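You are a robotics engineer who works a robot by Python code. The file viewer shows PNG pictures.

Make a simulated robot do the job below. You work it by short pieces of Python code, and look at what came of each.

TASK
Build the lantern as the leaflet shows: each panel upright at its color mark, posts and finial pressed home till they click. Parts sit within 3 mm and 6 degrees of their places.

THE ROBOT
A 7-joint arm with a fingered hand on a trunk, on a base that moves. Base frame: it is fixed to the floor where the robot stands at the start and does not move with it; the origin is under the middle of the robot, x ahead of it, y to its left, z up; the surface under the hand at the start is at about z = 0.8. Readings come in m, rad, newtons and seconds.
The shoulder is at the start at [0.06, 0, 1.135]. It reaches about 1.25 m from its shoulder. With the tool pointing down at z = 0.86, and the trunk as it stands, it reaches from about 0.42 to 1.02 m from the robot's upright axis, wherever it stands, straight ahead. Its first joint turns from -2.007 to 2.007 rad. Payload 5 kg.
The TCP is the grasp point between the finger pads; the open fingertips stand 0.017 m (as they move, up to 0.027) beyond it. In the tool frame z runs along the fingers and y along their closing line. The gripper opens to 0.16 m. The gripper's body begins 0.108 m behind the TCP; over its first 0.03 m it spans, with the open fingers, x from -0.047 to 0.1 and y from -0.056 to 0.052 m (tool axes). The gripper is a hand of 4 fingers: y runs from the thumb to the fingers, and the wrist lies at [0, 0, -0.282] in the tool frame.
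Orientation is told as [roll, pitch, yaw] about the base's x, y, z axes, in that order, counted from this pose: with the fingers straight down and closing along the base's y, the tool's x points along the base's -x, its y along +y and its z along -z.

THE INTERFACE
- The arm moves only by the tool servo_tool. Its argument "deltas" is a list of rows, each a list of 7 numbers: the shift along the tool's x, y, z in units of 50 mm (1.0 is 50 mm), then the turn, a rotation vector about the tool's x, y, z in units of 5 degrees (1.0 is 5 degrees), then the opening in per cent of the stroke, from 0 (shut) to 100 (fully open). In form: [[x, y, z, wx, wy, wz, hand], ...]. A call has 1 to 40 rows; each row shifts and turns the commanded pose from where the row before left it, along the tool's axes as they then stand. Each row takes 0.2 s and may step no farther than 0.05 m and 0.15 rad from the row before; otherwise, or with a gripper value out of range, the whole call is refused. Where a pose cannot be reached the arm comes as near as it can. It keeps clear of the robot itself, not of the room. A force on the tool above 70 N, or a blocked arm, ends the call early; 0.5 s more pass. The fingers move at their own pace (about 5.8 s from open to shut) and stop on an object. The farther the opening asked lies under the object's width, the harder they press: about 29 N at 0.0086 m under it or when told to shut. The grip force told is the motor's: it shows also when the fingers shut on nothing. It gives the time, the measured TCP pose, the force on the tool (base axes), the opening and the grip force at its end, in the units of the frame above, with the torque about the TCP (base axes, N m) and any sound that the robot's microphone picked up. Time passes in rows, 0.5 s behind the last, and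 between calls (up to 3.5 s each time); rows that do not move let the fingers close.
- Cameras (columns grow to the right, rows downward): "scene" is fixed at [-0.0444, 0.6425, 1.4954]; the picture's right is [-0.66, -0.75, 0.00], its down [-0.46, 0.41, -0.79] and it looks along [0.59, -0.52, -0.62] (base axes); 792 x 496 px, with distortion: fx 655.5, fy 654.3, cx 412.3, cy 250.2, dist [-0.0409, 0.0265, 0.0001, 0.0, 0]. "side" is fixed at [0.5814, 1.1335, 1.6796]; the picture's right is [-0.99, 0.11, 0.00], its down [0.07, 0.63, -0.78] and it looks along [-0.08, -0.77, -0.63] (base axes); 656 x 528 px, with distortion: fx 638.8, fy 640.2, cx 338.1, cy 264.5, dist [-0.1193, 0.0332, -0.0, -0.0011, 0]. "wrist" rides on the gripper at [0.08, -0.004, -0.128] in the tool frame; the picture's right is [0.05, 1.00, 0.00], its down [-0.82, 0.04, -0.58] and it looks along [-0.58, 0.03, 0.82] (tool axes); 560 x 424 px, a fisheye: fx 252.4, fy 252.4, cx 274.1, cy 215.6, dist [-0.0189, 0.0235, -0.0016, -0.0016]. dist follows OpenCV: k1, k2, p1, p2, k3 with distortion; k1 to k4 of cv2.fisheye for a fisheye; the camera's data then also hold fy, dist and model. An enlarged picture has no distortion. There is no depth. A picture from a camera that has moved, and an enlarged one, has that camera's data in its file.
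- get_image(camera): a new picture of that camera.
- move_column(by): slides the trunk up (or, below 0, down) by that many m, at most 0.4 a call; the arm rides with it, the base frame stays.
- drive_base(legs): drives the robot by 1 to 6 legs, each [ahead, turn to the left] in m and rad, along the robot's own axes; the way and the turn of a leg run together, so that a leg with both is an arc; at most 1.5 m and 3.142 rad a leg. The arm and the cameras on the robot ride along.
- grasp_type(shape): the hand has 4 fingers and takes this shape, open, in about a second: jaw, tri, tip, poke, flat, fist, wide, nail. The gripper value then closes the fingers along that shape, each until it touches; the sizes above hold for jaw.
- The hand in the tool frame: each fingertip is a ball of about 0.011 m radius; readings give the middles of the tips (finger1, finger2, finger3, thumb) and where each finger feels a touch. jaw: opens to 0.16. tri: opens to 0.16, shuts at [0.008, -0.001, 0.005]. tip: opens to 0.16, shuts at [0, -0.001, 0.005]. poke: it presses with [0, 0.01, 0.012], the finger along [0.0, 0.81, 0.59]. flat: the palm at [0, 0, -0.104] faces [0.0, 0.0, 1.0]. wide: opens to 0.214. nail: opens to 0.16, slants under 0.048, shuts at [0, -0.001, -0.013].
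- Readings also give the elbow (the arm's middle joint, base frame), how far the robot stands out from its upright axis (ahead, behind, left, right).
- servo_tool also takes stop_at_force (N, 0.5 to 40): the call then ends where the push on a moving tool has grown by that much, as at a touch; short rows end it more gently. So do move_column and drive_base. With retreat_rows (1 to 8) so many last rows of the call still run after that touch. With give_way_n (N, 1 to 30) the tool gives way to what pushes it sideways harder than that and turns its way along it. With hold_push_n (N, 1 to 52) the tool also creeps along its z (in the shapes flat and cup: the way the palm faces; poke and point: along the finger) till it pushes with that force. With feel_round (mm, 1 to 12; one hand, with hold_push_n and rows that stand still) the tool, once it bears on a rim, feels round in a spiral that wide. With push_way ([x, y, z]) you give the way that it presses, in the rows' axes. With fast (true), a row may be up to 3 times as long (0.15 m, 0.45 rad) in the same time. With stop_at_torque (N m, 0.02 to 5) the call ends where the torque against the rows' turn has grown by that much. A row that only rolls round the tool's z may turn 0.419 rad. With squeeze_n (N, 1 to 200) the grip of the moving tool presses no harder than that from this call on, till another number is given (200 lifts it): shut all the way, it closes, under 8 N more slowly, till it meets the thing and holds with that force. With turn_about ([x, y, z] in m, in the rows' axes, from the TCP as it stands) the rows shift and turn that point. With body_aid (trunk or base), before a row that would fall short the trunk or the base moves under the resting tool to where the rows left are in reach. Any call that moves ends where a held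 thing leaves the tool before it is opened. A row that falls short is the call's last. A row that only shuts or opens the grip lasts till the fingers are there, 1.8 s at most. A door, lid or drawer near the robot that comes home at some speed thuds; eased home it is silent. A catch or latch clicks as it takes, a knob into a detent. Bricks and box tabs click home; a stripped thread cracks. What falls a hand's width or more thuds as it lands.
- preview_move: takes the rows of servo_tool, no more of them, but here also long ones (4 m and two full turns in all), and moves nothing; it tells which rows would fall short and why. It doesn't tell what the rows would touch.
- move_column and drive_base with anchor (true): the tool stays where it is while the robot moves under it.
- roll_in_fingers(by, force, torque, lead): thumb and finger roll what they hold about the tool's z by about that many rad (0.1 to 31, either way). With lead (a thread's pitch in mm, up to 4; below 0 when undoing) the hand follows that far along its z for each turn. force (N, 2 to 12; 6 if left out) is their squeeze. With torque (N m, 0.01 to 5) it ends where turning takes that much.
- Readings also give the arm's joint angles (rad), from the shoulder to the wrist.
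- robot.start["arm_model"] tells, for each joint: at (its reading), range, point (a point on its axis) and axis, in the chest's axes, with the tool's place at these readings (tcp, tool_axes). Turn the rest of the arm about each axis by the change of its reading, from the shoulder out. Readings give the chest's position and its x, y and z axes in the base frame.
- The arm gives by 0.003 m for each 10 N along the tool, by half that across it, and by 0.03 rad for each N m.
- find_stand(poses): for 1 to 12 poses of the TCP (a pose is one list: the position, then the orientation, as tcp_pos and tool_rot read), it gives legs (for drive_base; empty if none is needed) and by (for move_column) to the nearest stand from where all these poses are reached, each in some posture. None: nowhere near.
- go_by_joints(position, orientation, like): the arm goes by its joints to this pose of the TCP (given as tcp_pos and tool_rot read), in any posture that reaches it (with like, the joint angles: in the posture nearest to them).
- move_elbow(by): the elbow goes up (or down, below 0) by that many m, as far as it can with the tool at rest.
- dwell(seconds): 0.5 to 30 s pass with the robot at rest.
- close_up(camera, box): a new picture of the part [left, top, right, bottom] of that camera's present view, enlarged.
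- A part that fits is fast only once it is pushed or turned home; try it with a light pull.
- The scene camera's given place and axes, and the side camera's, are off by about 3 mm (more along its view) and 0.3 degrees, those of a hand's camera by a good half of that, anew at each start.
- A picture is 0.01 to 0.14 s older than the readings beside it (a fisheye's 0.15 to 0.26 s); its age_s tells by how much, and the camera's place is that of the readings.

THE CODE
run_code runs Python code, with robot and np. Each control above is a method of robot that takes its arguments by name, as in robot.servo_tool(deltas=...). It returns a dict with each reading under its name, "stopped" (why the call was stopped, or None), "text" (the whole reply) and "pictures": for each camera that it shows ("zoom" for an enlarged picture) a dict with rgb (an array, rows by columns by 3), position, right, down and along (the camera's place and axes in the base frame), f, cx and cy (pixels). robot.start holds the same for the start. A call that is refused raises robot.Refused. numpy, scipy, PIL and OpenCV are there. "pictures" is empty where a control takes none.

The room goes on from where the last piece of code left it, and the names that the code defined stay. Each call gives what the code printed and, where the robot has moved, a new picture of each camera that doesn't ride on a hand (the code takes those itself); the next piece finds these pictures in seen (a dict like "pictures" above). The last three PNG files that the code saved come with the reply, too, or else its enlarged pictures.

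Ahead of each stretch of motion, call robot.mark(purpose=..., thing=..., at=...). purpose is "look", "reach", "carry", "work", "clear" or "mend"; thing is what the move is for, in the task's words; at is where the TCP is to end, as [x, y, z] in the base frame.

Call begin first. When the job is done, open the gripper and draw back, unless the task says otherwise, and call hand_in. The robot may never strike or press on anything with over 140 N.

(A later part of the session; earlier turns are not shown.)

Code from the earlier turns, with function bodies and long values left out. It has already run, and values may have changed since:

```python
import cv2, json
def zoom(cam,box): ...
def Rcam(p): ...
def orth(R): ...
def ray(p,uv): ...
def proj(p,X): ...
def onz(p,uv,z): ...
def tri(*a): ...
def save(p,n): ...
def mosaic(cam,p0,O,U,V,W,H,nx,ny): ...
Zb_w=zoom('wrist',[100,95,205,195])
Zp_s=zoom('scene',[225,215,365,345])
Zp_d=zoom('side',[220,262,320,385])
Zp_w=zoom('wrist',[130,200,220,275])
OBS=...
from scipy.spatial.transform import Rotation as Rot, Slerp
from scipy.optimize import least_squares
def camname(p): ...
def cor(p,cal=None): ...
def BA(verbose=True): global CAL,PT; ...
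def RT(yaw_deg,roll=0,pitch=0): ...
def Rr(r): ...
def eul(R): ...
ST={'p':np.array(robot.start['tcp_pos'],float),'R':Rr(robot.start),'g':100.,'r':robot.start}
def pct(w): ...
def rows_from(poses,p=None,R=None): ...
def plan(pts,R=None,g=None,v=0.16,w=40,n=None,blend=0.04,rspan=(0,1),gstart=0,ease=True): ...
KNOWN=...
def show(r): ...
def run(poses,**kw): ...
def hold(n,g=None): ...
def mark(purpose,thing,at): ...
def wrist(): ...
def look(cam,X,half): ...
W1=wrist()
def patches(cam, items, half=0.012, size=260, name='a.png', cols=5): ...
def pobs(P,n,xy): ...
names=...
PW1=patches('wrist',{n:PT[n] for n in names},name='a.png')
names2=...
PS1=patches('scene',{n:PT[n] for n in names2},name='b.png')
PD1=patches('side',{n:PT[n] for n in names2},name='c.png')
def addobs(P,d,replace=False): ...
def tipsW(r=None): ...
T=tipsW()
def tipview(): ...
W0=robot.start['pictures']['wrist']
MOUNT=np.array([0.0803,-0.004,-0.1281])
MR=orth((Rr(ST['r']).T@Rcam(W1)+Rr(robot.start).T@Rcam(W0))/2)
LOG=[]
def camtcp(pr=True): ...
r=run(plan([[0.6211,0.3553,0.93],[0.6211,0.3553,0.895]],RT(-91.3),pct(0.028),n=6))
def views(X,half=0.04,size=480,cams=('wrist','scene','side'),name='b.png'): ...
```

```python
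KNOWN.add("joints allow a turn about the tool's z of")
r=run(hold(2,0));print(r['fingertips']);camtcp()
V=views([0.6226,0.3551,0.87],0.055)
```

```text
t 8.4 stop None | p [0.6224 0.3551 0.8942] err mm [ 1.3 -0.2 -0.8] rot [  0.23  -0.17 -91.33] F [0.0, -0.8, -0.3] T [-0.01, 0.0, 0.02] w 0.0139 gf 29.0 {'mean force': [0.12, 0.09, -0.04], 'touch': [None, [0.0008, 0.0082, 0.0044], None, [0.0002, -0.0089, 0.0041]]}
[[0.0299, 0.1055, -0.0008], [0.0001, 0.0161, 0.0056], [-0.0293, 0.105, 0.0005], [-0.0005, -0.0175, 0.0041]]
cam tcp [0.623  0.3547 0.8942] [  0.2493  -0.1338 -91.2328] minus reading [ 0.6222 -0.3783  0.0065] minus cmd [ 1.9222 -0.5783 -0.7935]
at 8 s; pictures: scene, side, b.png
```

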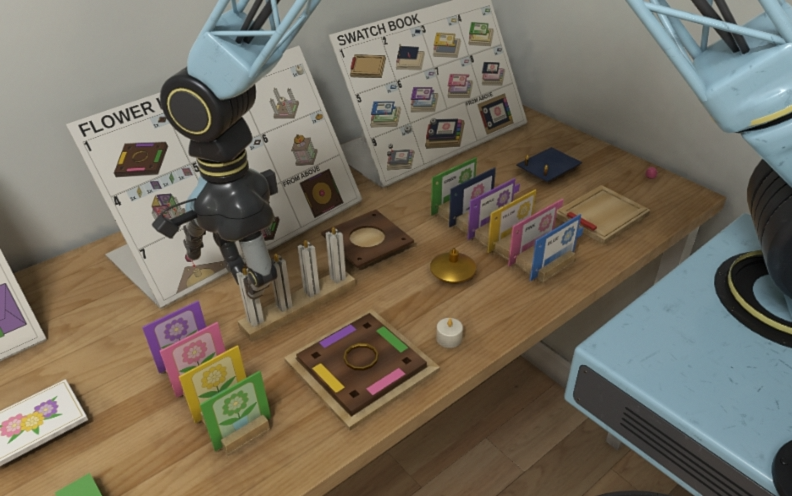

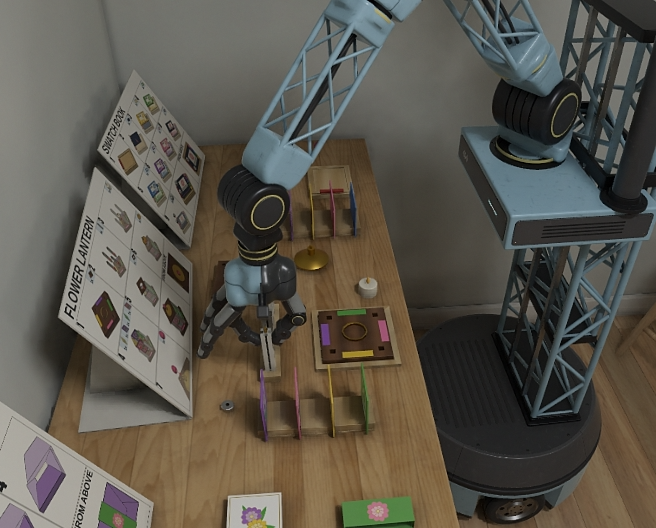

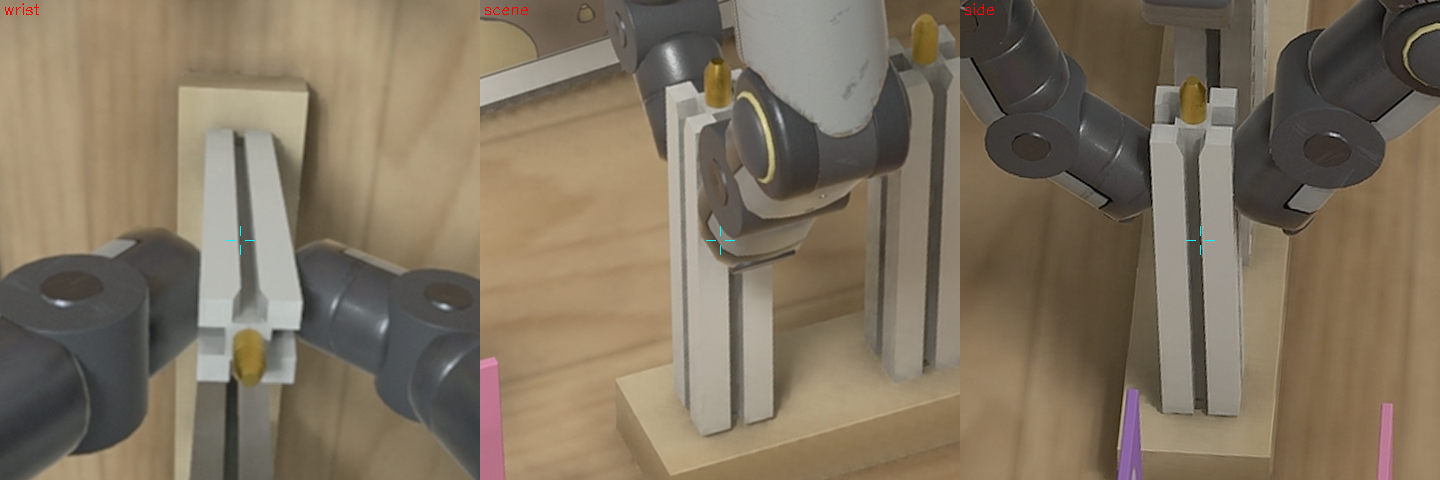

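```python
OFF=np.array([0.0018,-0.0005,-0.0008])
h=PT['h_kg'];mark('carry','post',[h[0],h[1],0.896])
tg=np.array([h[0]-0.0003,h[1]-0.0003,0.916])-OFF
p=ST['p']
pl=plan([p+[0,0,0.016]],n=3,ease=False);ST_=dict(ST);ST['p']=pl[-1][0]
pl+=plan([[p[0],p[1],0.958],[tg[0]+0.03,tg[1]+0.015,0.955],tg],RT(-91.2),blend=0.03);ST.update(ST_)
r=run(pl);camtcp()
V=views([h[0],h[1],0.875],0.07)
V2=views([h[0],h[1],0.828],0.02,name='c.png')
```

```text
t 11.5 stop None | p [0.4145 0.2364 0.9179] err mm [ 1.  -2.7  1.1] rot [  0.23  -0.17 -91.33] F [-0.1, -0.2, 0.8] T [-0.04, -0.02, 0.01] w 0.0139 gf 29.1 {'touch': [None, [0.0005, 0.0088, 0.0056], None, [-0.0009, -0.008, 0.0043]]}
cam tcp [0.4139 0.2379 0.9174] [  0.2694  -0.1044 -91.2393] minus reading [-0.6408  1.486  -0.5332] minus cmd [ 0.4044 -1.1653  0.5668]
at 12 s; pictures: scene, side, b.png, c.png
```

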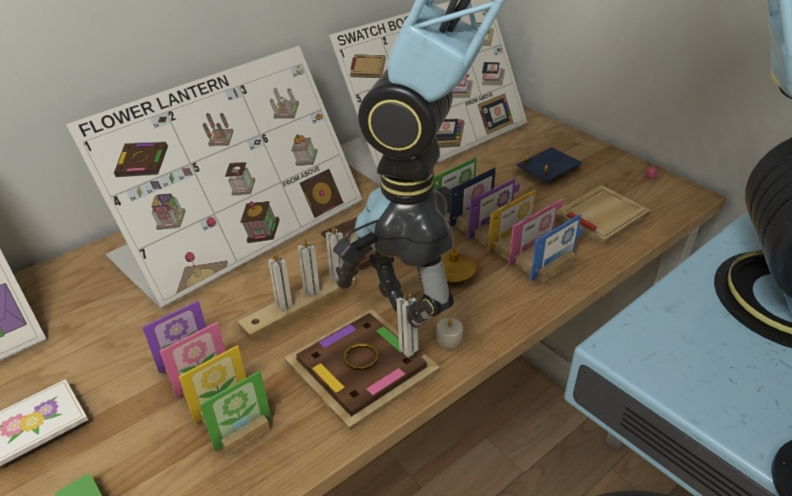

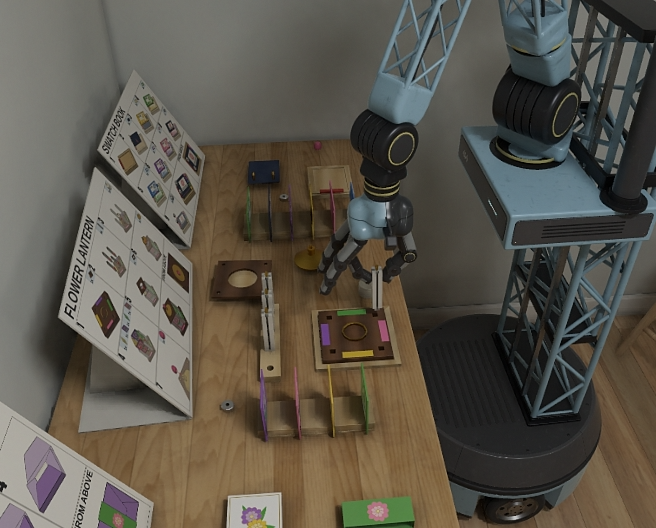

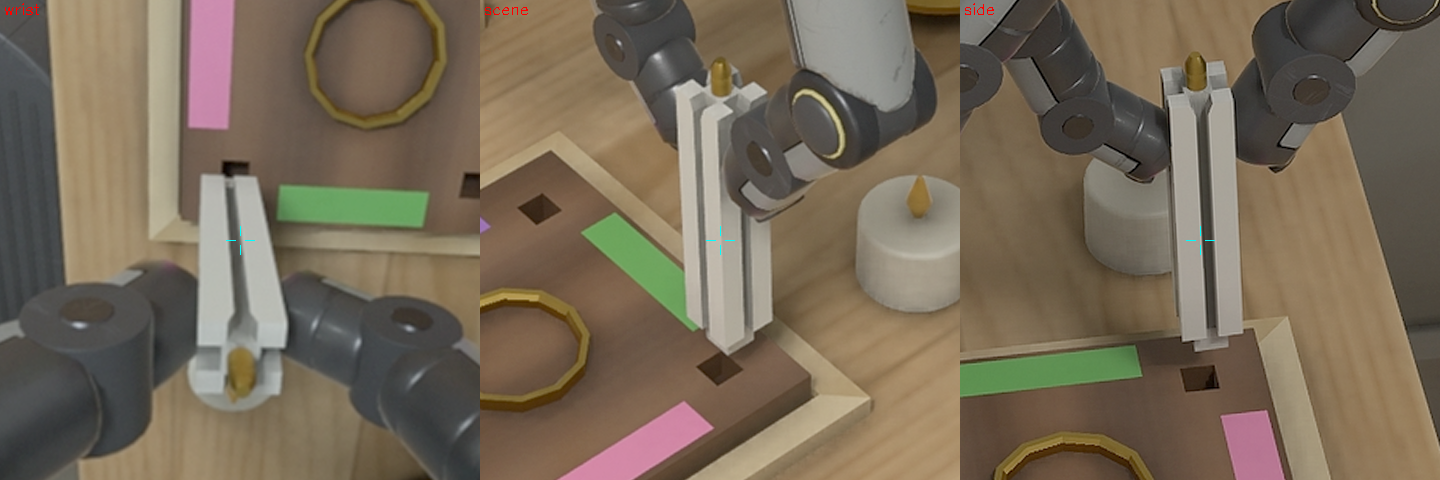

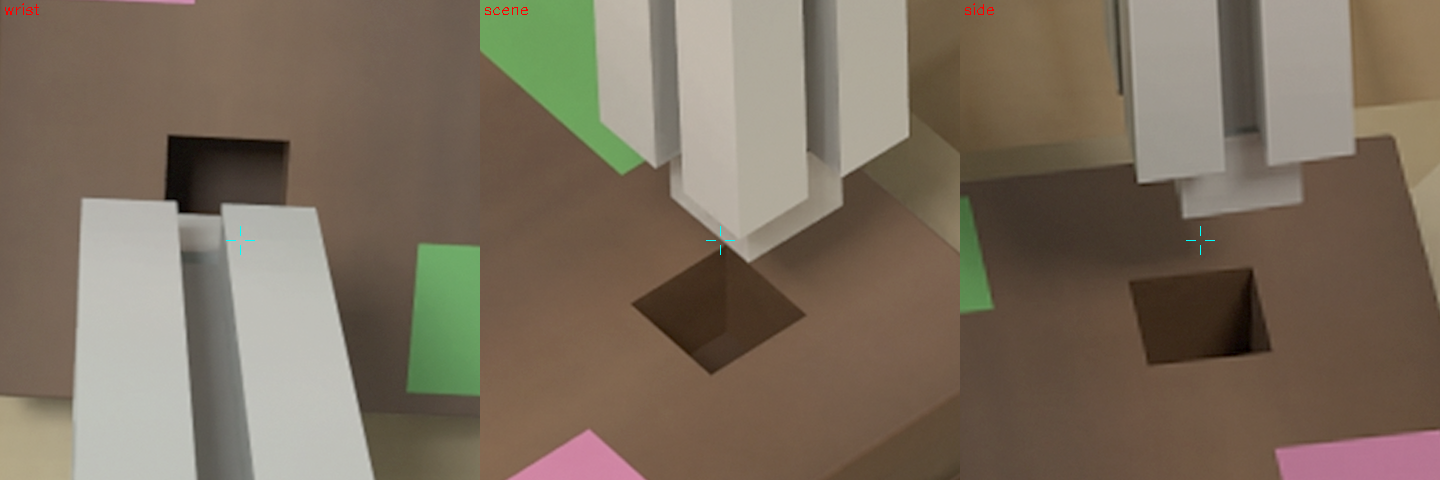

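```python
def vray(V,cam,xy):
    z,uv=pobs(V,cam,xy);return ray(cor(z),uv)
def vtri(V,**k): return tri(*[(cor(pobs(V,c,xy)[0]),pobs(V,c,xy)[1]) for c,xy in k.items()])
def vz(V,cam,xy,z):
    o,d=vray(V,cam,xy);return o+d*(z-o[2])/d[2]
def fit(obs,p0,yaw0=-1.1,extra=[],pr=True):
    rs=[(vray(V,c,xy),m) for V,c,xy,m in obs]
    def res(x):
        R=Rot.from_euler('xyz',x[3:6]).as_matrix();out=[]
        for (o,d),m in rs:
            mm=np.array(m(x[6:]*1000) if callable(m) else m,float)/1000
            out.append(np.cross(d,x[:3]+R@mm-o)*1000)
        return np.concatenate(out)
    s=least_squares(res,np.r_[p0,0,0,np.radians(yaw0),np.array(extra)/1000],x_scale=1e-3)
    if pr: print('pos',s.x[:3],'rot deg',np.degrees(s.x[3:6]),'extra',s.x[6:]*1000,'res',np.round(np.linalg.norm(s.fun.reshape(-1,3),axis=1),2))
    return s.x[:3],Rot.from_euler('xyz',s.x[3:6]).as_matrix()
top=lambda e:(0,0,e[0])
obs=[(V2,'scene',(600,120),(9,9,0)),(V2,'scene',(741,239),(-9,9,0)),(V2,'scene',(909,135),(-9,-9,0)),
(V2,'scene',(671,196),lambda e:(e[2],e[2],-e[1])),(V2,'scene',(749,262),lambda e:(-e[2],e[2],-e[1])),(V2,'scene',(843,204),lambda e:(-e[2],-e[2],-e[1])),
(V2,'side',(1139,183),(9,9,0)),(V2,'side',(1355,153),(-9,9,0)),(V2,'side',(1183,219),lambda e:(e[2],e[2],-e[1])),(V2,'side',(1303,202),lambda e:(-e[2],e[2],-e[1])),
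(V,'scene',(720,62),top),(V,'side',(1195,56),top)]
pp,RP=fit(obs,[0.413,0.238,0.84],extra=[102,8,5])
fit(obs+[(V2,'wrist',(82,198),(-9,9,0)),(V2,'wrist',(316,208),(9,9,0)),(V,'wrist',(240,389),top)],[0.413,0.238,0.84],extra=[102,8,5])
for cam,L in {'wrist':[(167,134),(290,141)],'scene':[(631,304),(711,375),(806,315)],'side':[(1129,282),(1252,267),(1272,351),(1148,365)]}.items():
    print(cam,[np.round((vz(V2,cam,xy,h[2])-h)[:2]*1000,2) for xy in L])
PW2=patches('wrist',{n:PT[n] for n in ['h_pg','h_py','h_ky','b_py','b_ky','b_kg','b_pg','g_R','y_R','k_R','p_R','pin2','fin_top']},name='a.png')
```

```text
pos [0.4129 0.2375 0.8428] rot deg [-0.2246  2.2251 -1.259 ] extra [100.5061   8.5034   5.0618] res [0.11 0.04 0.05 0.05 0.04 0.03 0.05 0.07 0.08 0.05 0.03 0.03]
pos [0.4126 0.2378 0.8431] rot deg [-0.3846  1.9085 -0.8618] extra [100.6819   8.4342   5.0474] res [0.29 0.18 0.14 0.15 0.1  0.12 0.38 0.34 0.3  0.3  0.32 0.94 0.92 0.73
 1.11]
wrist [array([-6.38,  6.26]), array([4.16, 5.95])]
scene [array([5.51, 5.11]), array([-4.95,  5.32]), array([-5.09, -5.13])]
side [array([ 5.09, -5.25]), array([-5.4 , -5.18]), array([-5.15,  5.2 ]), array([5.34, 4.98])]
p_R the op, or a key or number that it needs
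at 12 s; pictures: a.png
```

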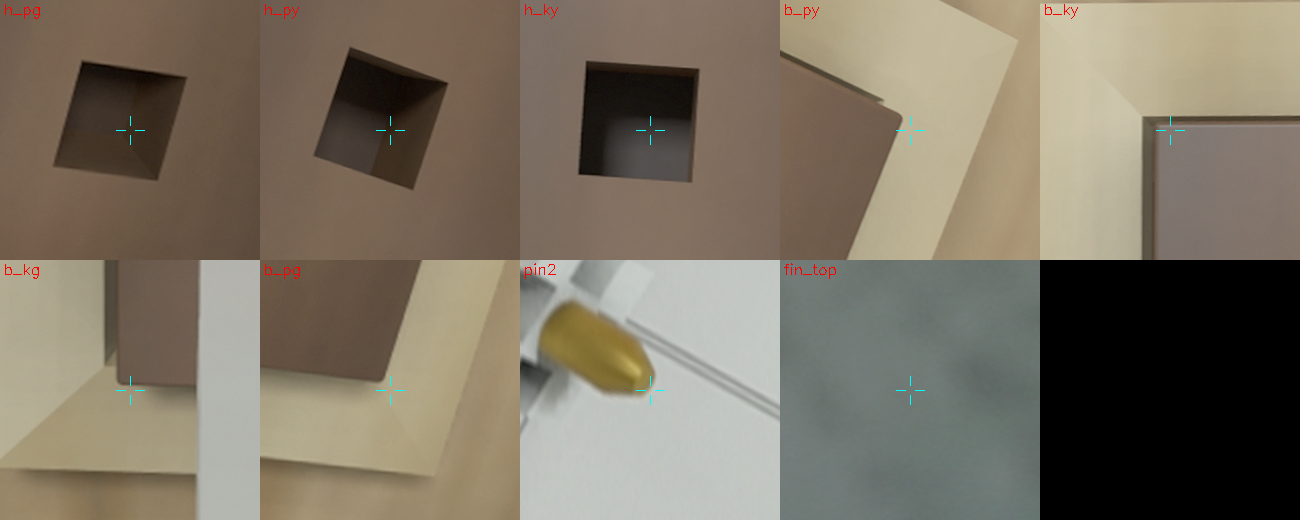

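```python
def Rz(d): return Rot.from_euler('z',d,degrees=True).as_matrix()
def goal(pp,RP,pd,Rd):
    G=Rd@RP.T;return np.array(pd)+G@(ST['p']-pp),G@ST['R']
YB=np.degrees(np.arctan2(*(PT['h_pg']-PT['h_kg'])[1::-1]));print(YB)
q,Q=goal(pp,RP,h+[0,0,0.0125],Rz(YB));print(q,eul(Q))
r=run(plan([q],Q,n=4));camtcp()
V=views(h+[0,0,0.108],0.02)
V2=views(h+[0,0,0.008],0.02,name='c.png')
```

```text
-1.1209835142518287
[0.4133 0.2402 0.9057] [  2.2254   0.2223 -91.062 ]
t 12.8 stop None | p [0.4137 0.2393 0.9071] err mm [ 0.4 -0.9  1.4] rot [  2.23   0.46 -90.93] F [0.5, -0.5, -1.0] T [0.02, 0.01, -0.01] w 0.0139 gf 29.5 {'touch': [None, [-0.0006, 0.0084, 0.005], None, [0.0001, -0.0085, 0.0051]]}
cam tcp [0.4145 0.2395 0.9056] [  2.264    0.4852 -90.9598] minus reading [ 0.8292  0.245  -1.5175] minus cmd [ 1.2579 -0.6515 -0.0871]
at 13 s; pictures: scene, side, b.png, c.png
```

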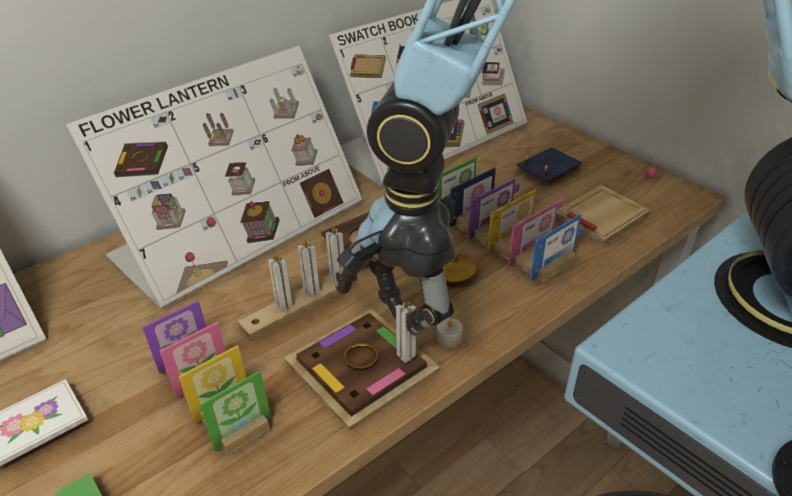

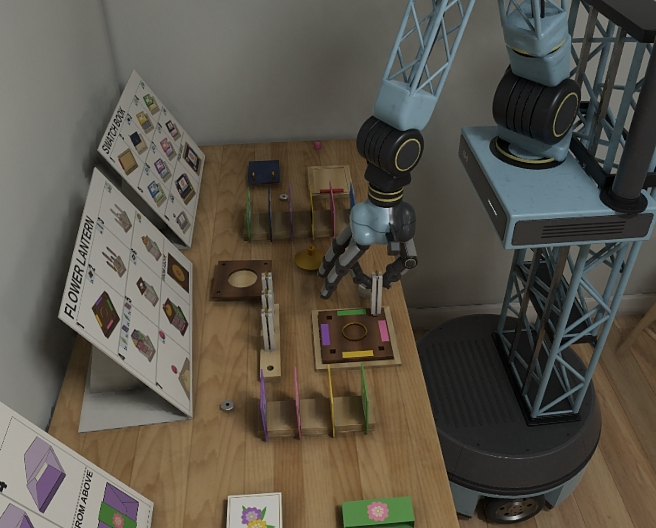

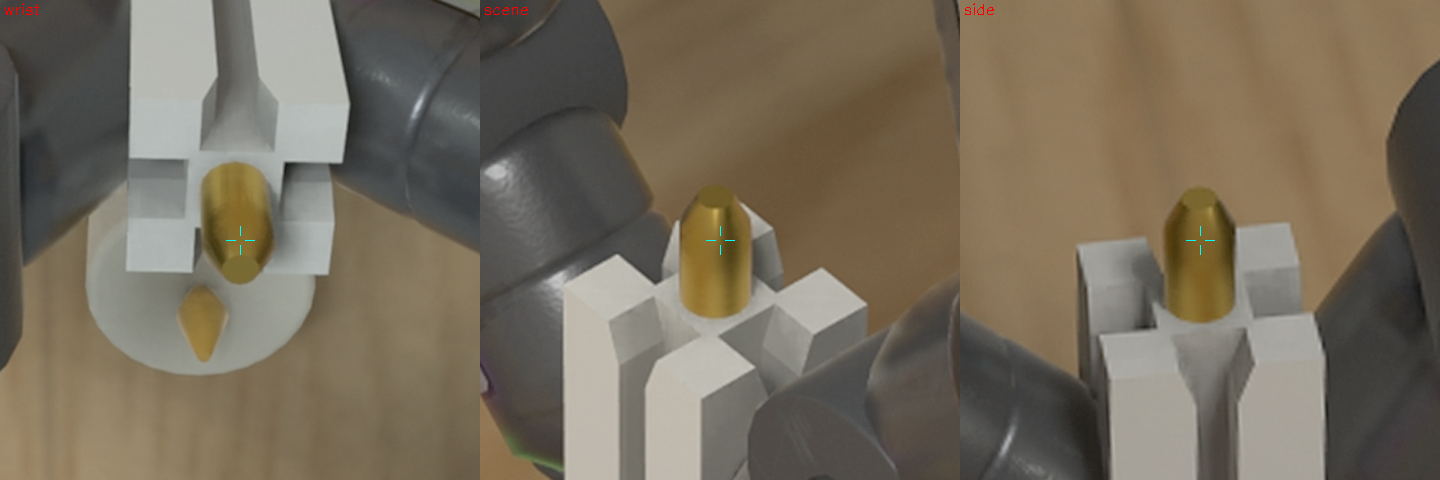

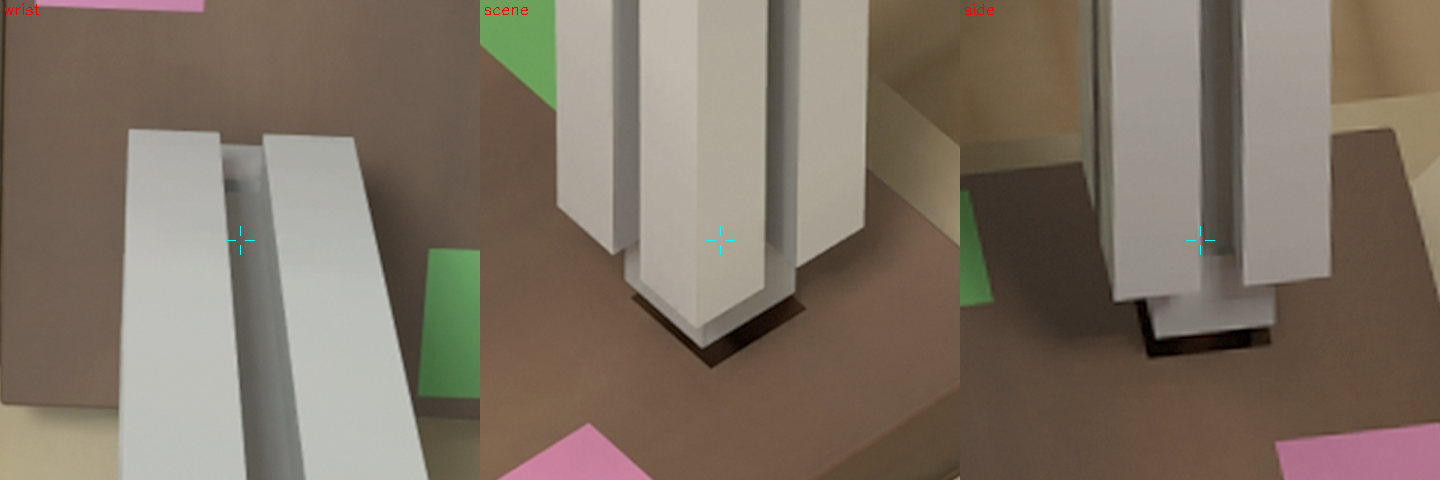

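```python
def postfit(V,V2,sc,sd,tp,h):
    ms=[(9,9,0),(-9,9,0),(-9,-9,0),(5.05,5.05,-8.5),(-5.05,5.05,-8.5),(-5.05,-5.05,-8.5)]
    md=[(9,9,0),(-9,9,0),(5.05,5.05,-8.5),(-5.05,5.05,-8.5)]
    obs=[(V2,'scene',a,m) for a,m in zip(sc,ms) if a]+[(V2,'side',a,m) for a,m in zip(sd,md) if a]+[(V,c,a,(0,0,100.5)) for c,a in zip(['scene','side'],tp) if a]
    pp,RP=fit(obs,h+[0,0,.01]);print('tenon tip - hole mm',(pp+RP@[0,0,-.0085]-h)*1000);return pp,RP
pp,RP=postfit(V,V2,[(557,206),(697,327),(865,226),(625,278),(703,348),(796,292)],[(1114,302),(1331,276),(1156,338),(1276,323)],[(715,197),(1199,197)],h)
```

```text
pos [0.4153 0.2401 0.8313] rot deg [ 0.6449  0.2966 -1.1625] extra [] res [0.08 0.08 0.15 0.15 0.06 0.09 0.26 0.16 0.09 0.02 0.21 0.24]
tenon tip - hole mm [-0.2633  1.3523  3.5526]
at 13 s; pictures: none, as the robot has not moved
```

```python
q=ST['p']+[0.00026,-0.00135,-0.0022]
r=run(plan([q],n=2));camtcp()
V=views(h+[0,0,0.108],0.02)
V2=views(h+[0,0,0.008],0.02,name='c.png')
```

```text
t 13.4 stop None | p [0.4142 0.2375 0.9034] err mm [ 0.7 -1.3 -0.1] rot [  2.23   0.46 -90.93] F [-0.3, 0.4, 0.6] T [0.01, 0.03, -0.01] w 0.0139 gf 29.3 {'touch': [None, [0.0004, 0.0093, 0.0043], None, [0.0, -0.0085, 0.0039]]}
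cam tcp [0.4149 0.2388 0.9042] [  2.2619   0.4511 -91.011 ] minus reading [0.6523 1.2617 0.8294] minus cmd [ 1.321  -0.0847  0.7597]
at 13 s; pictures: scene, side, b.png, c.png
```

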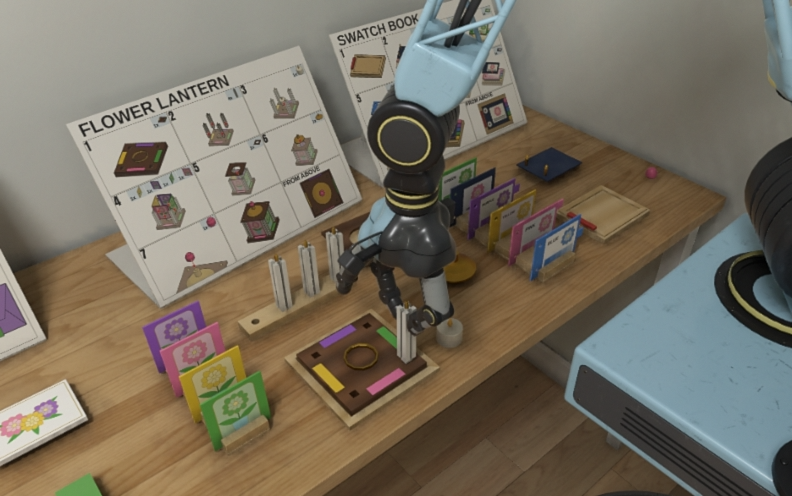

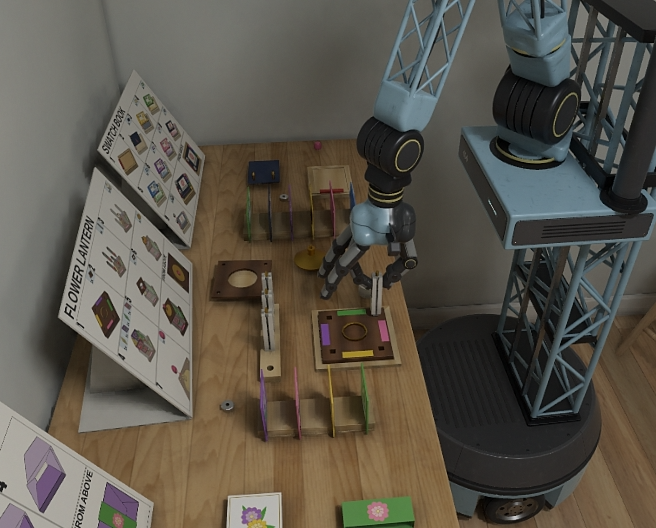

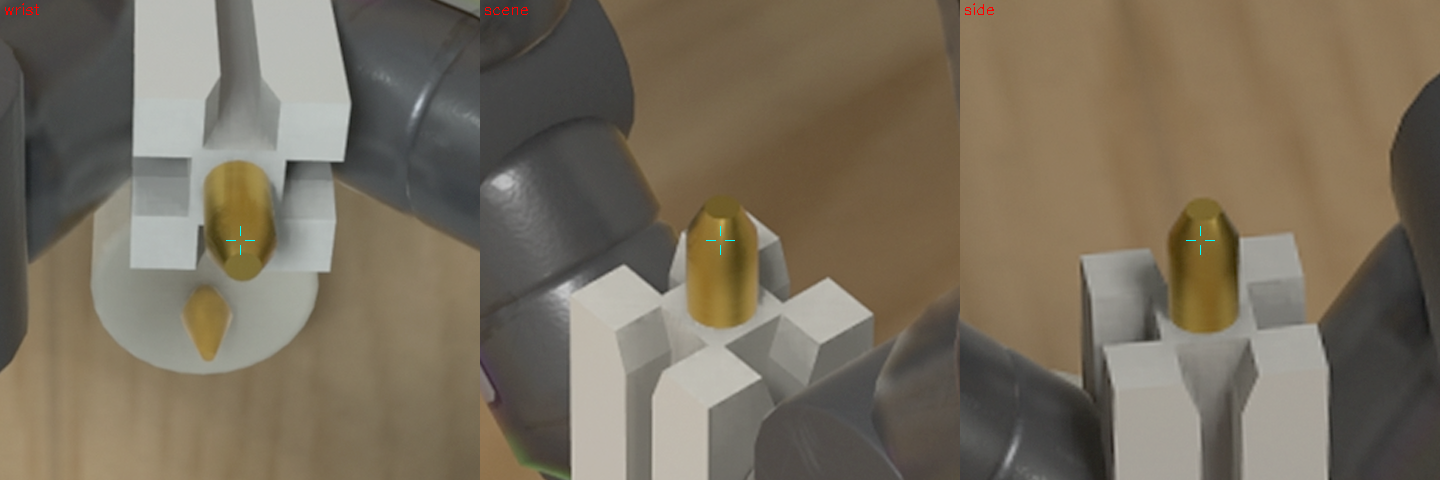

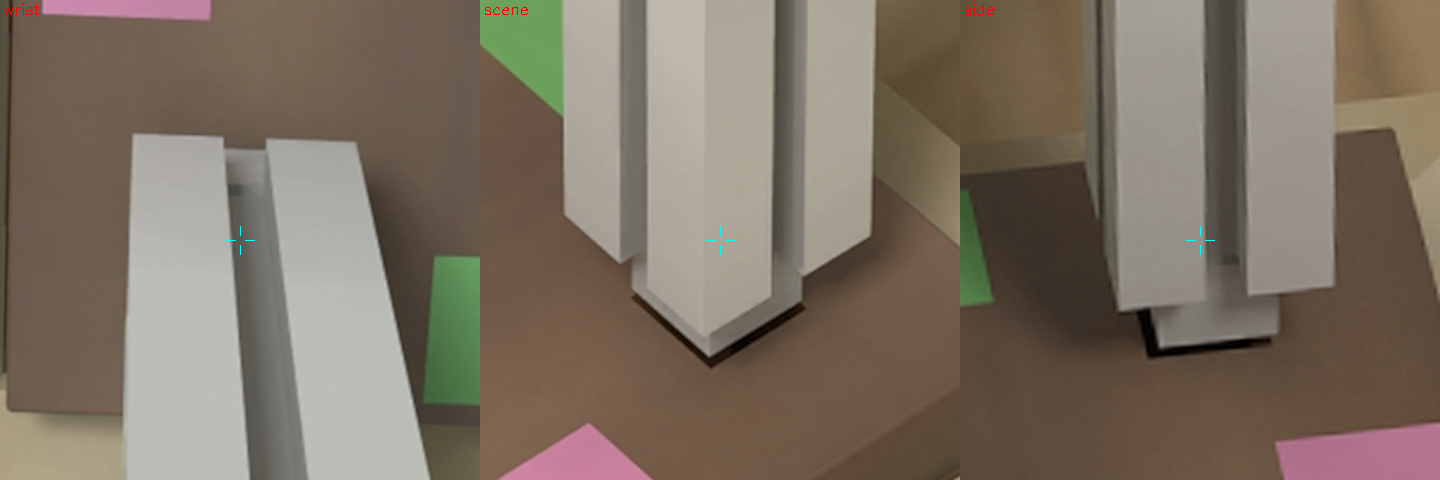

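```python
pp,RP=postfit(V,V2,[(564,215),(704,337),(872,235),(632,288),(710,357),(803,301)],[(1119,312),(1335,286),(1160,348),(1280,333)],[(721,207),(1203,208)],h)
d=h-(pp+RP@[0,0,-.0085]);d[2]=0
mark('work','post',[h[0],h[1],0.893])
p=ST['p']+d
r=run([(p+[0,0,-z],ST['R'],0) for z in [0.0005,0.002,0.004,0.006,0.008,0.010,0.012]],stop_at_force=6);camtcp();print(r['text'])
V2=views(h+[0,0,0.008],0.02,name='c.png')
```

```text
pos [0.415  0.2397 0.8299] rot deg [ 0.6011  0.2919 -0.8445] extra [] res [0.15 0.14 0.24 0.24 0.17 0.15 0.36 0.37 0.25 0.22 0.34 0.25]
tenon tip - hole mm [-0.5817  0.9305  2.1999]
t 15.6 stop stopped in row 7: the force on the tool changed by as much as was asked; the commanded pose now lies on the row's line, as far along as the tool got | p [0.4143 0.238  0.8927] err mm [0.2 0.1 1.2] rot [  2.23   0.46 -90.93] F [-0.7, 0.0, 1.9] T [-0.01, 0.01, -0.01] w 0.014 gf 28.6 {'touch': [None, [0.0007, 0.0098, 0.0049], None, [-0.0002, -0.0092, 0.0039]], 'heard': 'snap', 'stopped in row 7': "the force on the tool changed by as much as was asked; the commanded pose now lies on the row's line, as far along as the tool got"}
cam tcp [0.4141 0.2382 0.8947] [  2.2897   0.4664 -90.9729] minus reading [-0.2323  0.2     2.0126] minus cmd [-0.2323  0.2     2.0126]
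time_s: 15.6
tcp_pos: [0.4143, 0.238, 0.8927]
tool_rot: [0.039, 0.008, -1.587]
contact_force: [-0.7, 0.0, 1.9]
wrist_torque: [-0.01, 0.01, -0.01]
grip_width: 0.014
grasp_force: 28.6
shape: tip
fingertips: [[0.0304, 0.0987, 0.0036], [0.0001, 0.0161, 0.0056], [-0.0303, 0.0984, 0.0046], [-0.0005, -0.0175, 0.0041]]
touch: [-, [0.0007, 0.0098, 0.0049], -, [-0.0002, -0.0092, 0.0039]]
joint angles: [-0.668, 0.349, -0.073, 2.426, 0.026, 0.332, 0.593]
elbow: [0.2283, 0.1255, 1.5887]
joints allow a turn about the tool's z of: [3.491, -4.712]
trunk travel left (down, up): [-0.49, 0.5]
robot x, y, heading: [0.0046, 0.0013, 0.003]
stands out: [0.527, 0.31, 0.35, 0.35]
chest position: [-0.0, -0.0003, 1.1352]
chest axes: [[1.0, 0.0, 0.0], [0.0, 1.0, -0.0002], [0.0, 0.0002, 1.0]]
heard: snap
stopped in row 7: the force on the tool changed by as much as was asked; the commanded pose now lies on the row's line, as far along as the tool got
at 16 s; pictures: scene, side, c.png
```

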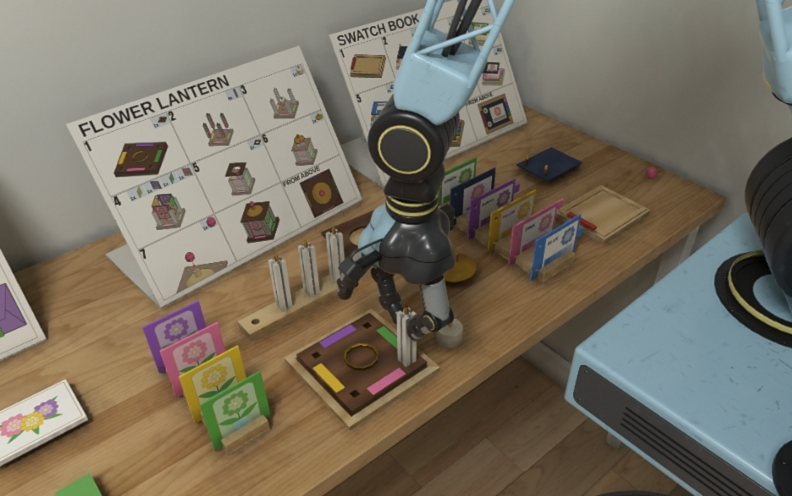

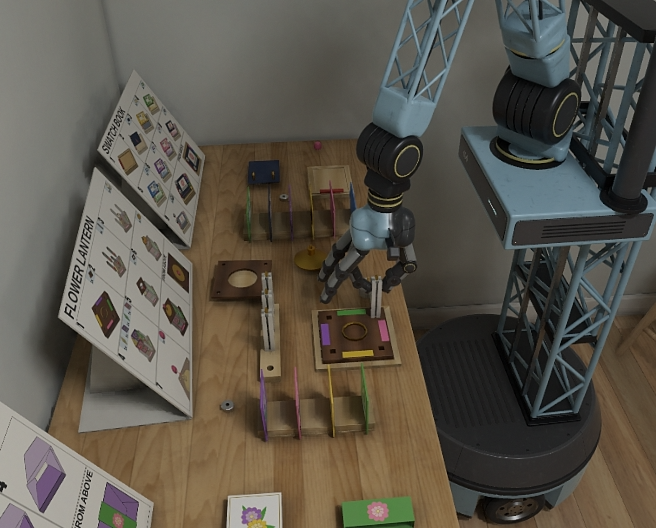

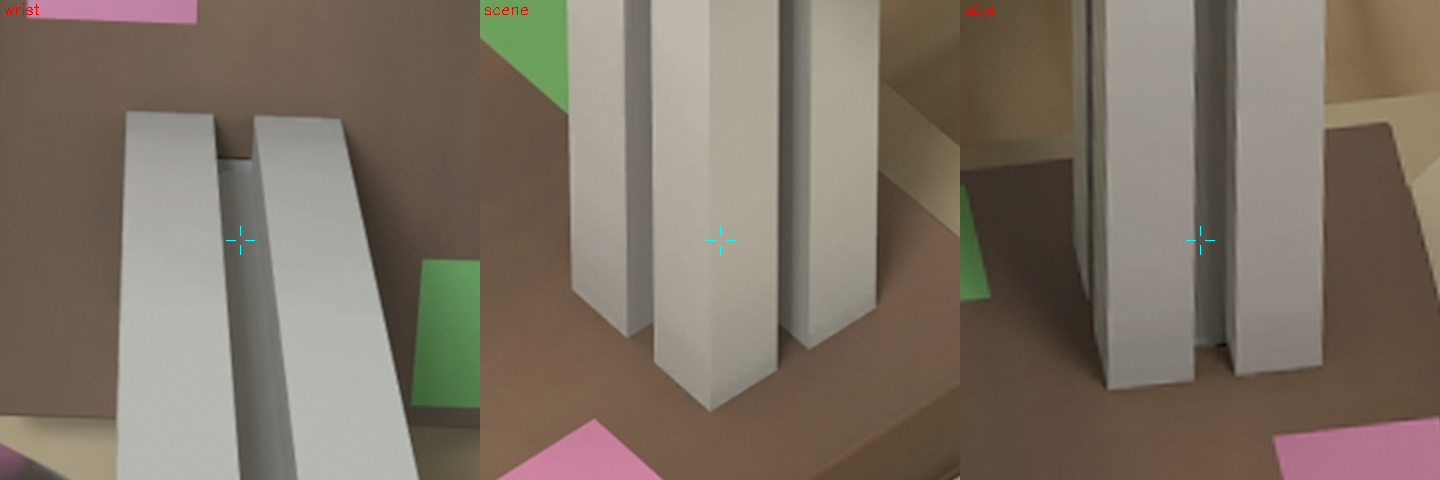

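```python
ST['p']=np.array([p[0],p[1],0.8932])
for k in range(1,41): KNOWN.add('stopped in row %d'%k)
r=run(plan([ST['p']+[0,0,0.0025]],n=3,ease=False)+hold(2));camtcp();print(r['fingertips'])
V2=views(h+[0,0,0.008],0.02,name='c.png')
```

```text
t 16.8 stop None | p [0.414  0.2378 0.8925] err mm [-0.1 -0.1 -0.7] rot [  2.29   0.46 -90.93] F [-0.2, 0.6, 2.3] T [0.01, 0.01, -0.03] w 0.014 gf 29.6 {'touch': [None, [0.0004, 0.0091, 0.0049], None, [-0.0003, -0.0084, 0.0037]]}
cam tcp [0.4137 0.238  0.8945] [  2.3072   0.469  -90.9891] minus reading [-0.3157  0.2029  2.0118] minus cmd [-0.4288  0.087   1.3118]
[[0.0304, 0.0987, 0.0036], [0.0001, 0.0161, 0.0056], [-0.0303, 0.0984, 0.0046], [-0.0005, -0.0175, 0.0041]]
at 17 s; pictures: scene, side, c.png
```

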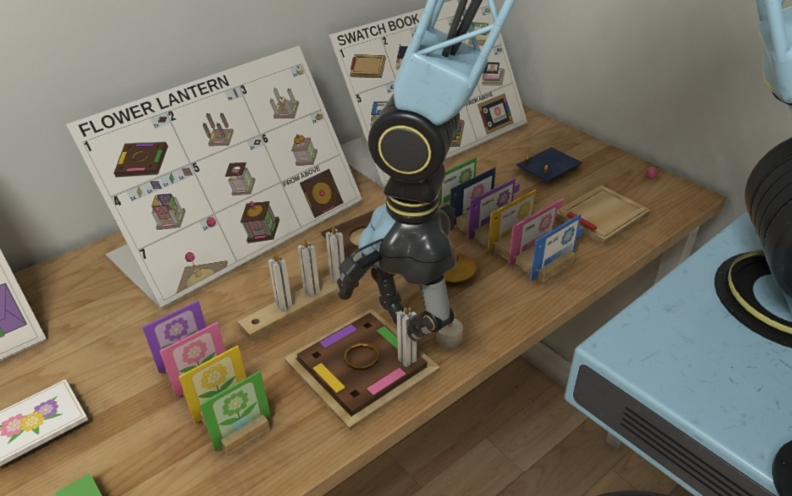

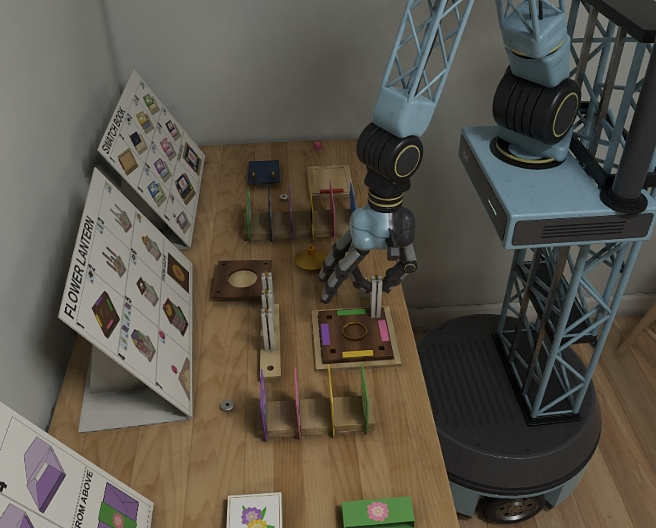

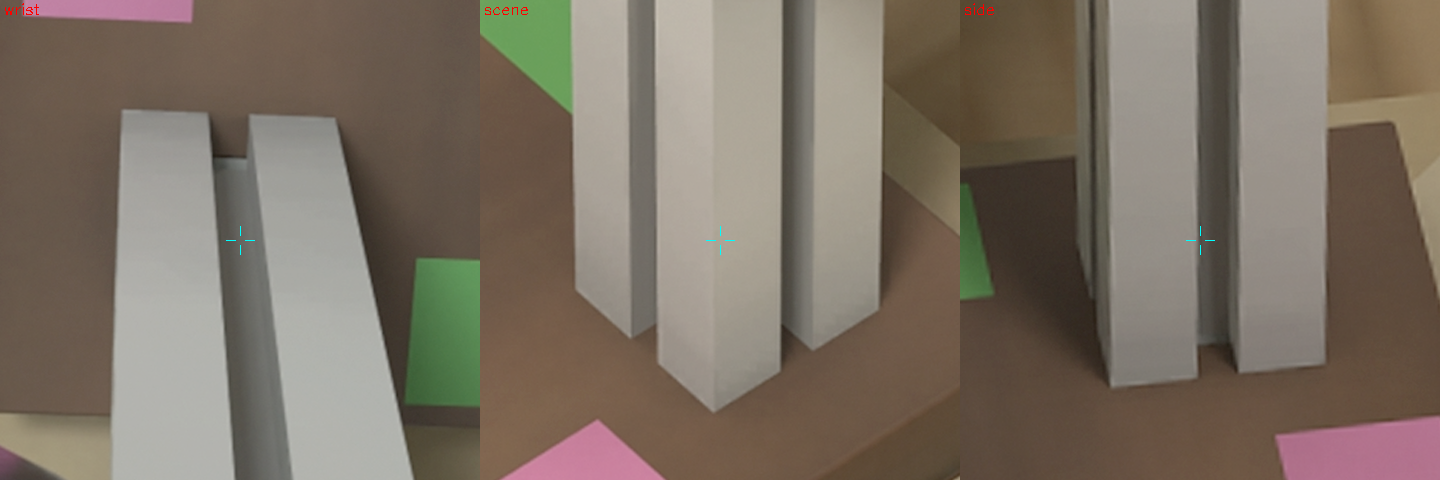

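```python
def chain(*fs):
    S=dict(ST);out=[]
    try:
        for f in fs:
            a=f();out+=a;ST['p'],ST['R'],ST['g']=a[-1]
    finally: ST.update(S)
    return out
RG=RT(-91.15,2.1,0.0)
mark('clear','post',ST['p']+[0,0,0.05])
r=run(hold(1,pct(0.030)))
def reachpost(n):
    t=np.r_[PT[n][:2]+[-0.0016,0.0003],0.895];p=ST['p']
    mark('reach','post',t)
    r=run(plan([[p[0],p[1],0.972],[t[0],t[1],0.972],t],RG,blend=0.03));camtcp();print(r['fingertips'])
    return views(np.r_[PT[n][:2],0.89],0.035)
V=reachpost('pin2')
PB=patches('scene',{n:PT[n] for n in ['h_pg','h_py','h_ky']}|{'p1':PT['h_kg']+[0,0,.1005]},name='a.png')
PB2=patches('side',{n:PT[n] for n in ['h_pg','h_py','h_ky']}|{'p1':PT['h_kg']+[0,0,.1005]},name='c.png')
```

```text
t 18.6 stop None | p [0.4143 0.2381 0.8919] err mm [ 0.2  0.2 -1.3] rot [  2.23   0.46 -90.93] F [-0.6, -0.3, -0.4] T [0.02, 0.0, 0.04] w 0.0321 gf 0.0 {'mean force': [-0.07, 0.08, 1.03]}
t 21.4 stop None | p [0.6228 0.3056 0.894 ] err mm [ 2.8  0.1 -1. ] rot [  1.89   0.11 -91.04] F [-0.1, -0.3, 0.4] T [0.03, 0.03, -0.02] w 0.0321 gf 0.1 {}
cam tcp [0.621  0.3054 0.8942] [  2.0305   0.2628 -90.9672] minus reading [-1.8105 -0.2454  0.1552] minus cmd [ 0.9714 -0.1351 -0.8448]
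[[0.0302, 0.1248, -0.0157], [0.0001, 0.0266, 0.0062], [-0.0299, 0.1255, -0.0154], [-0.0002, -0.0274, 0.0038]]
at 21 s; pictures: scene, side, b.png, a.png, c.png
```

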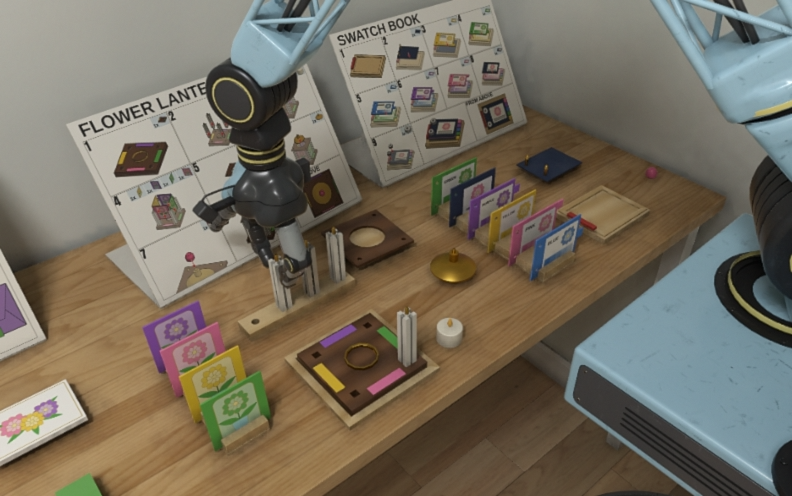

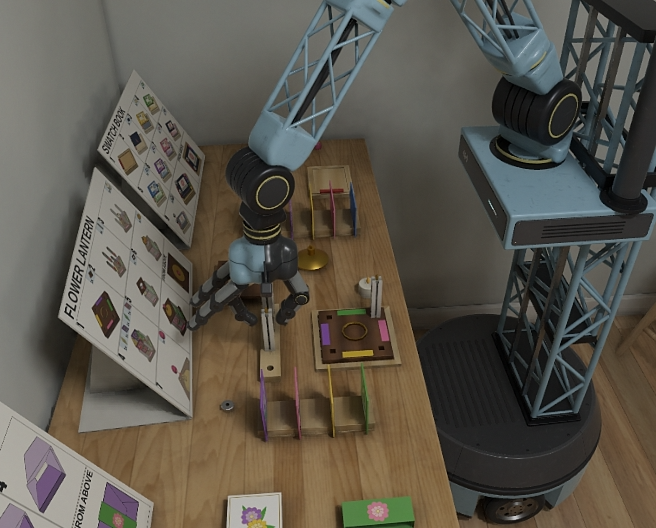

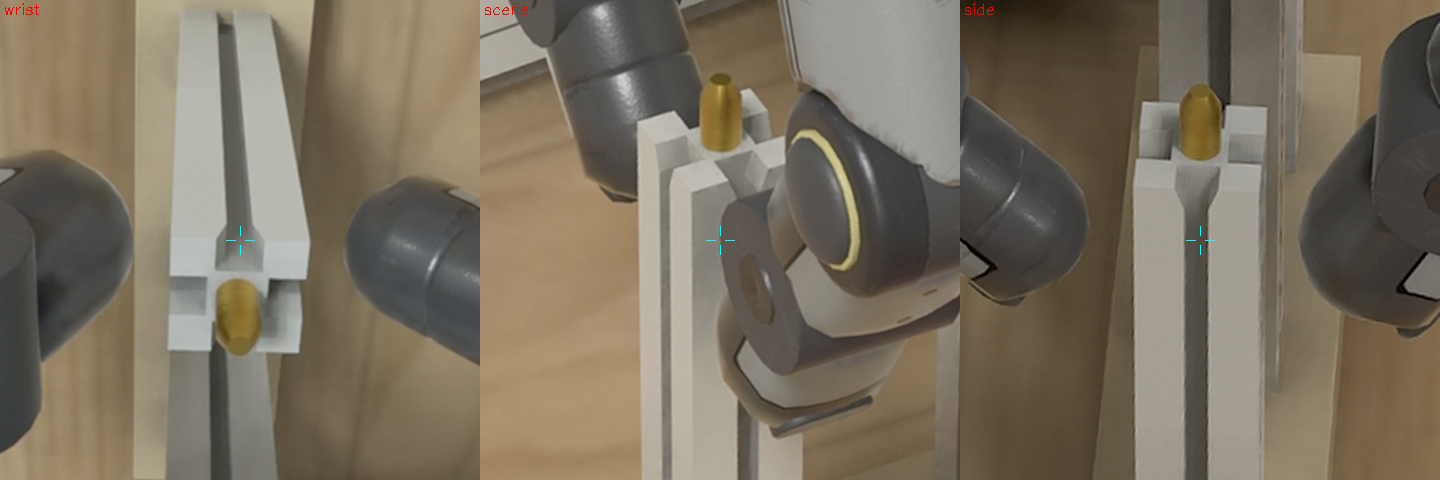

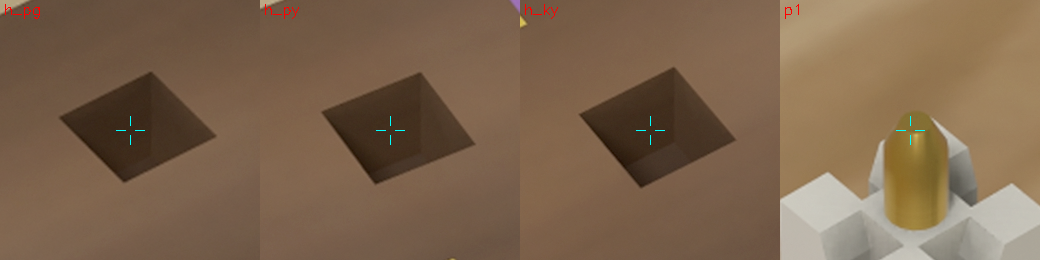

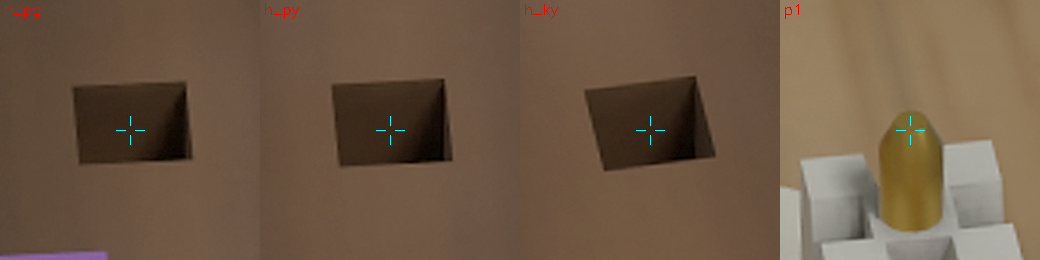

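```python
H={n:PT[n].copy() for n in ['h_pg','h_py','h_ky','h_kg']}
def trackholes(ns):
    for n in ns:
        est=[]
        for cam,P0,c0 in [('scene',PS1,{'h_pg':(128,130),'h_py':(128,130.5),'h_ky':(130,130.5)}),('side',PD1,{'h_pg':(131.5,130),'h_py':(131,130.5),'h_ky':(131.5,130.5)})]:
            P=patches(cam,{n:H[n]},name=None)
            t=P0[n]['raw'][55:205,35:225];m=cv2.matchTemplate(P[n]['raw'],t,cv2.TM_CCOEFF_NORMED);_,sc,_,loc=cv2.minMaxLoc(m)
            xy=np.array(c0[n])+np.array(loc)-[35,55];X=vz(P,n,xy,H[n][2]);print(n,cam,round(sc,2),X)
            if sc>.85: est.append(X)
        if est: H[n]=np.mean(est,0)
trackholes(['h_pg','h_py','h_ky'])
print(vtri({'s':PB['p1'],'d':PB2['p1']},s=(916,122),d=(911,120)))
def carrypost(hn,off):
    h=H[hn];r=run(hold(1,0));print(r['fingertips'])
    mark('carry','post',[h[0],h[1],0.894])
    p=ST['p'].copy();tg=np.array([h[0],h[1],0.9085])-off
    r=run(chain(lambda:plan([p+[0,0,0.016]],n=3,ease=False),lambda:plan([[p[0],p[1],0.962],[tg[0]+0.015,tg[1],0.958],tg],blend=0.03)));camtcp()
    return views(h+[0,0,0.112],0.02),views(h+[0,0,0.008],0.02,name='c.png')
h=H['h_ky']
V,V2=carrypost('h_ky',np.array([0.0008,-0.0003,0.0005]))
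```

```text
h_pg scene 1.0 [0.5054 0.2363 0.8192]
h_pg side 0.99 [0.5052 0.2362 0.8192]
h_py scene 1.0 [0.5071 0.3263 0.8192]
h_py side 0.99 [0.507  0.3261 0.8192]
h_ky scene 1.0 [0.4171 0.3281 0.8192]
h_ky side 1.0 [0.4171 0.328  0.8192]
(array([0.4154, 0.2383, 0.9205]), [3.2961150561903214e-05, 3.296115056203584e-05])
t 23.2 stop None | p [0.6225 0.3059 0.8943] err mm [ 2.5  0.4 -0.7] rot [  2.18   0.17 -91.04] F [-0.8, -0.4, 0.1] T [-0.03, -0.01, 0.03] w 0.0171 gf 29.1 {'mean force': [-0.12, 0.02, -0.01], 'touch': [None, [-0.0003, 0.0075, 0.005], None, [-0.0003, -0.0089, 0.0022]]}
[[0.0292, 0.1115, -0.0034], [-0.0003, 0.0148, 0.0054], [-0.0299, 0.1111, -0.0039], [0.0002, -0.0187, 0.0026]]
t 26.3 stop None | p [0.4183 0.3265 0.9074] err mm [ 2.  -1.8 -0.6] rot [  2.01  -0.06 -90.93] F [0.1, 0.0, -0.1] T [0.0, 0.0, -0.01] w 0.0168 gf 29.0 {'touch': [None, [-0.0001, 0.0084, 0.0057], None, [-0.0006, -0.0091, 0.0028]]}
cam tcp [0.4179 0.3262 0.9078] [  2.0154  -0.0524 -90.9942] minus reading [-0.3939 -0.2523  0.3934] minus cmd [ 1.5807 -2.0977 -0.2066]
at 26 s; pictures: scene, side, b.png, c.png
```

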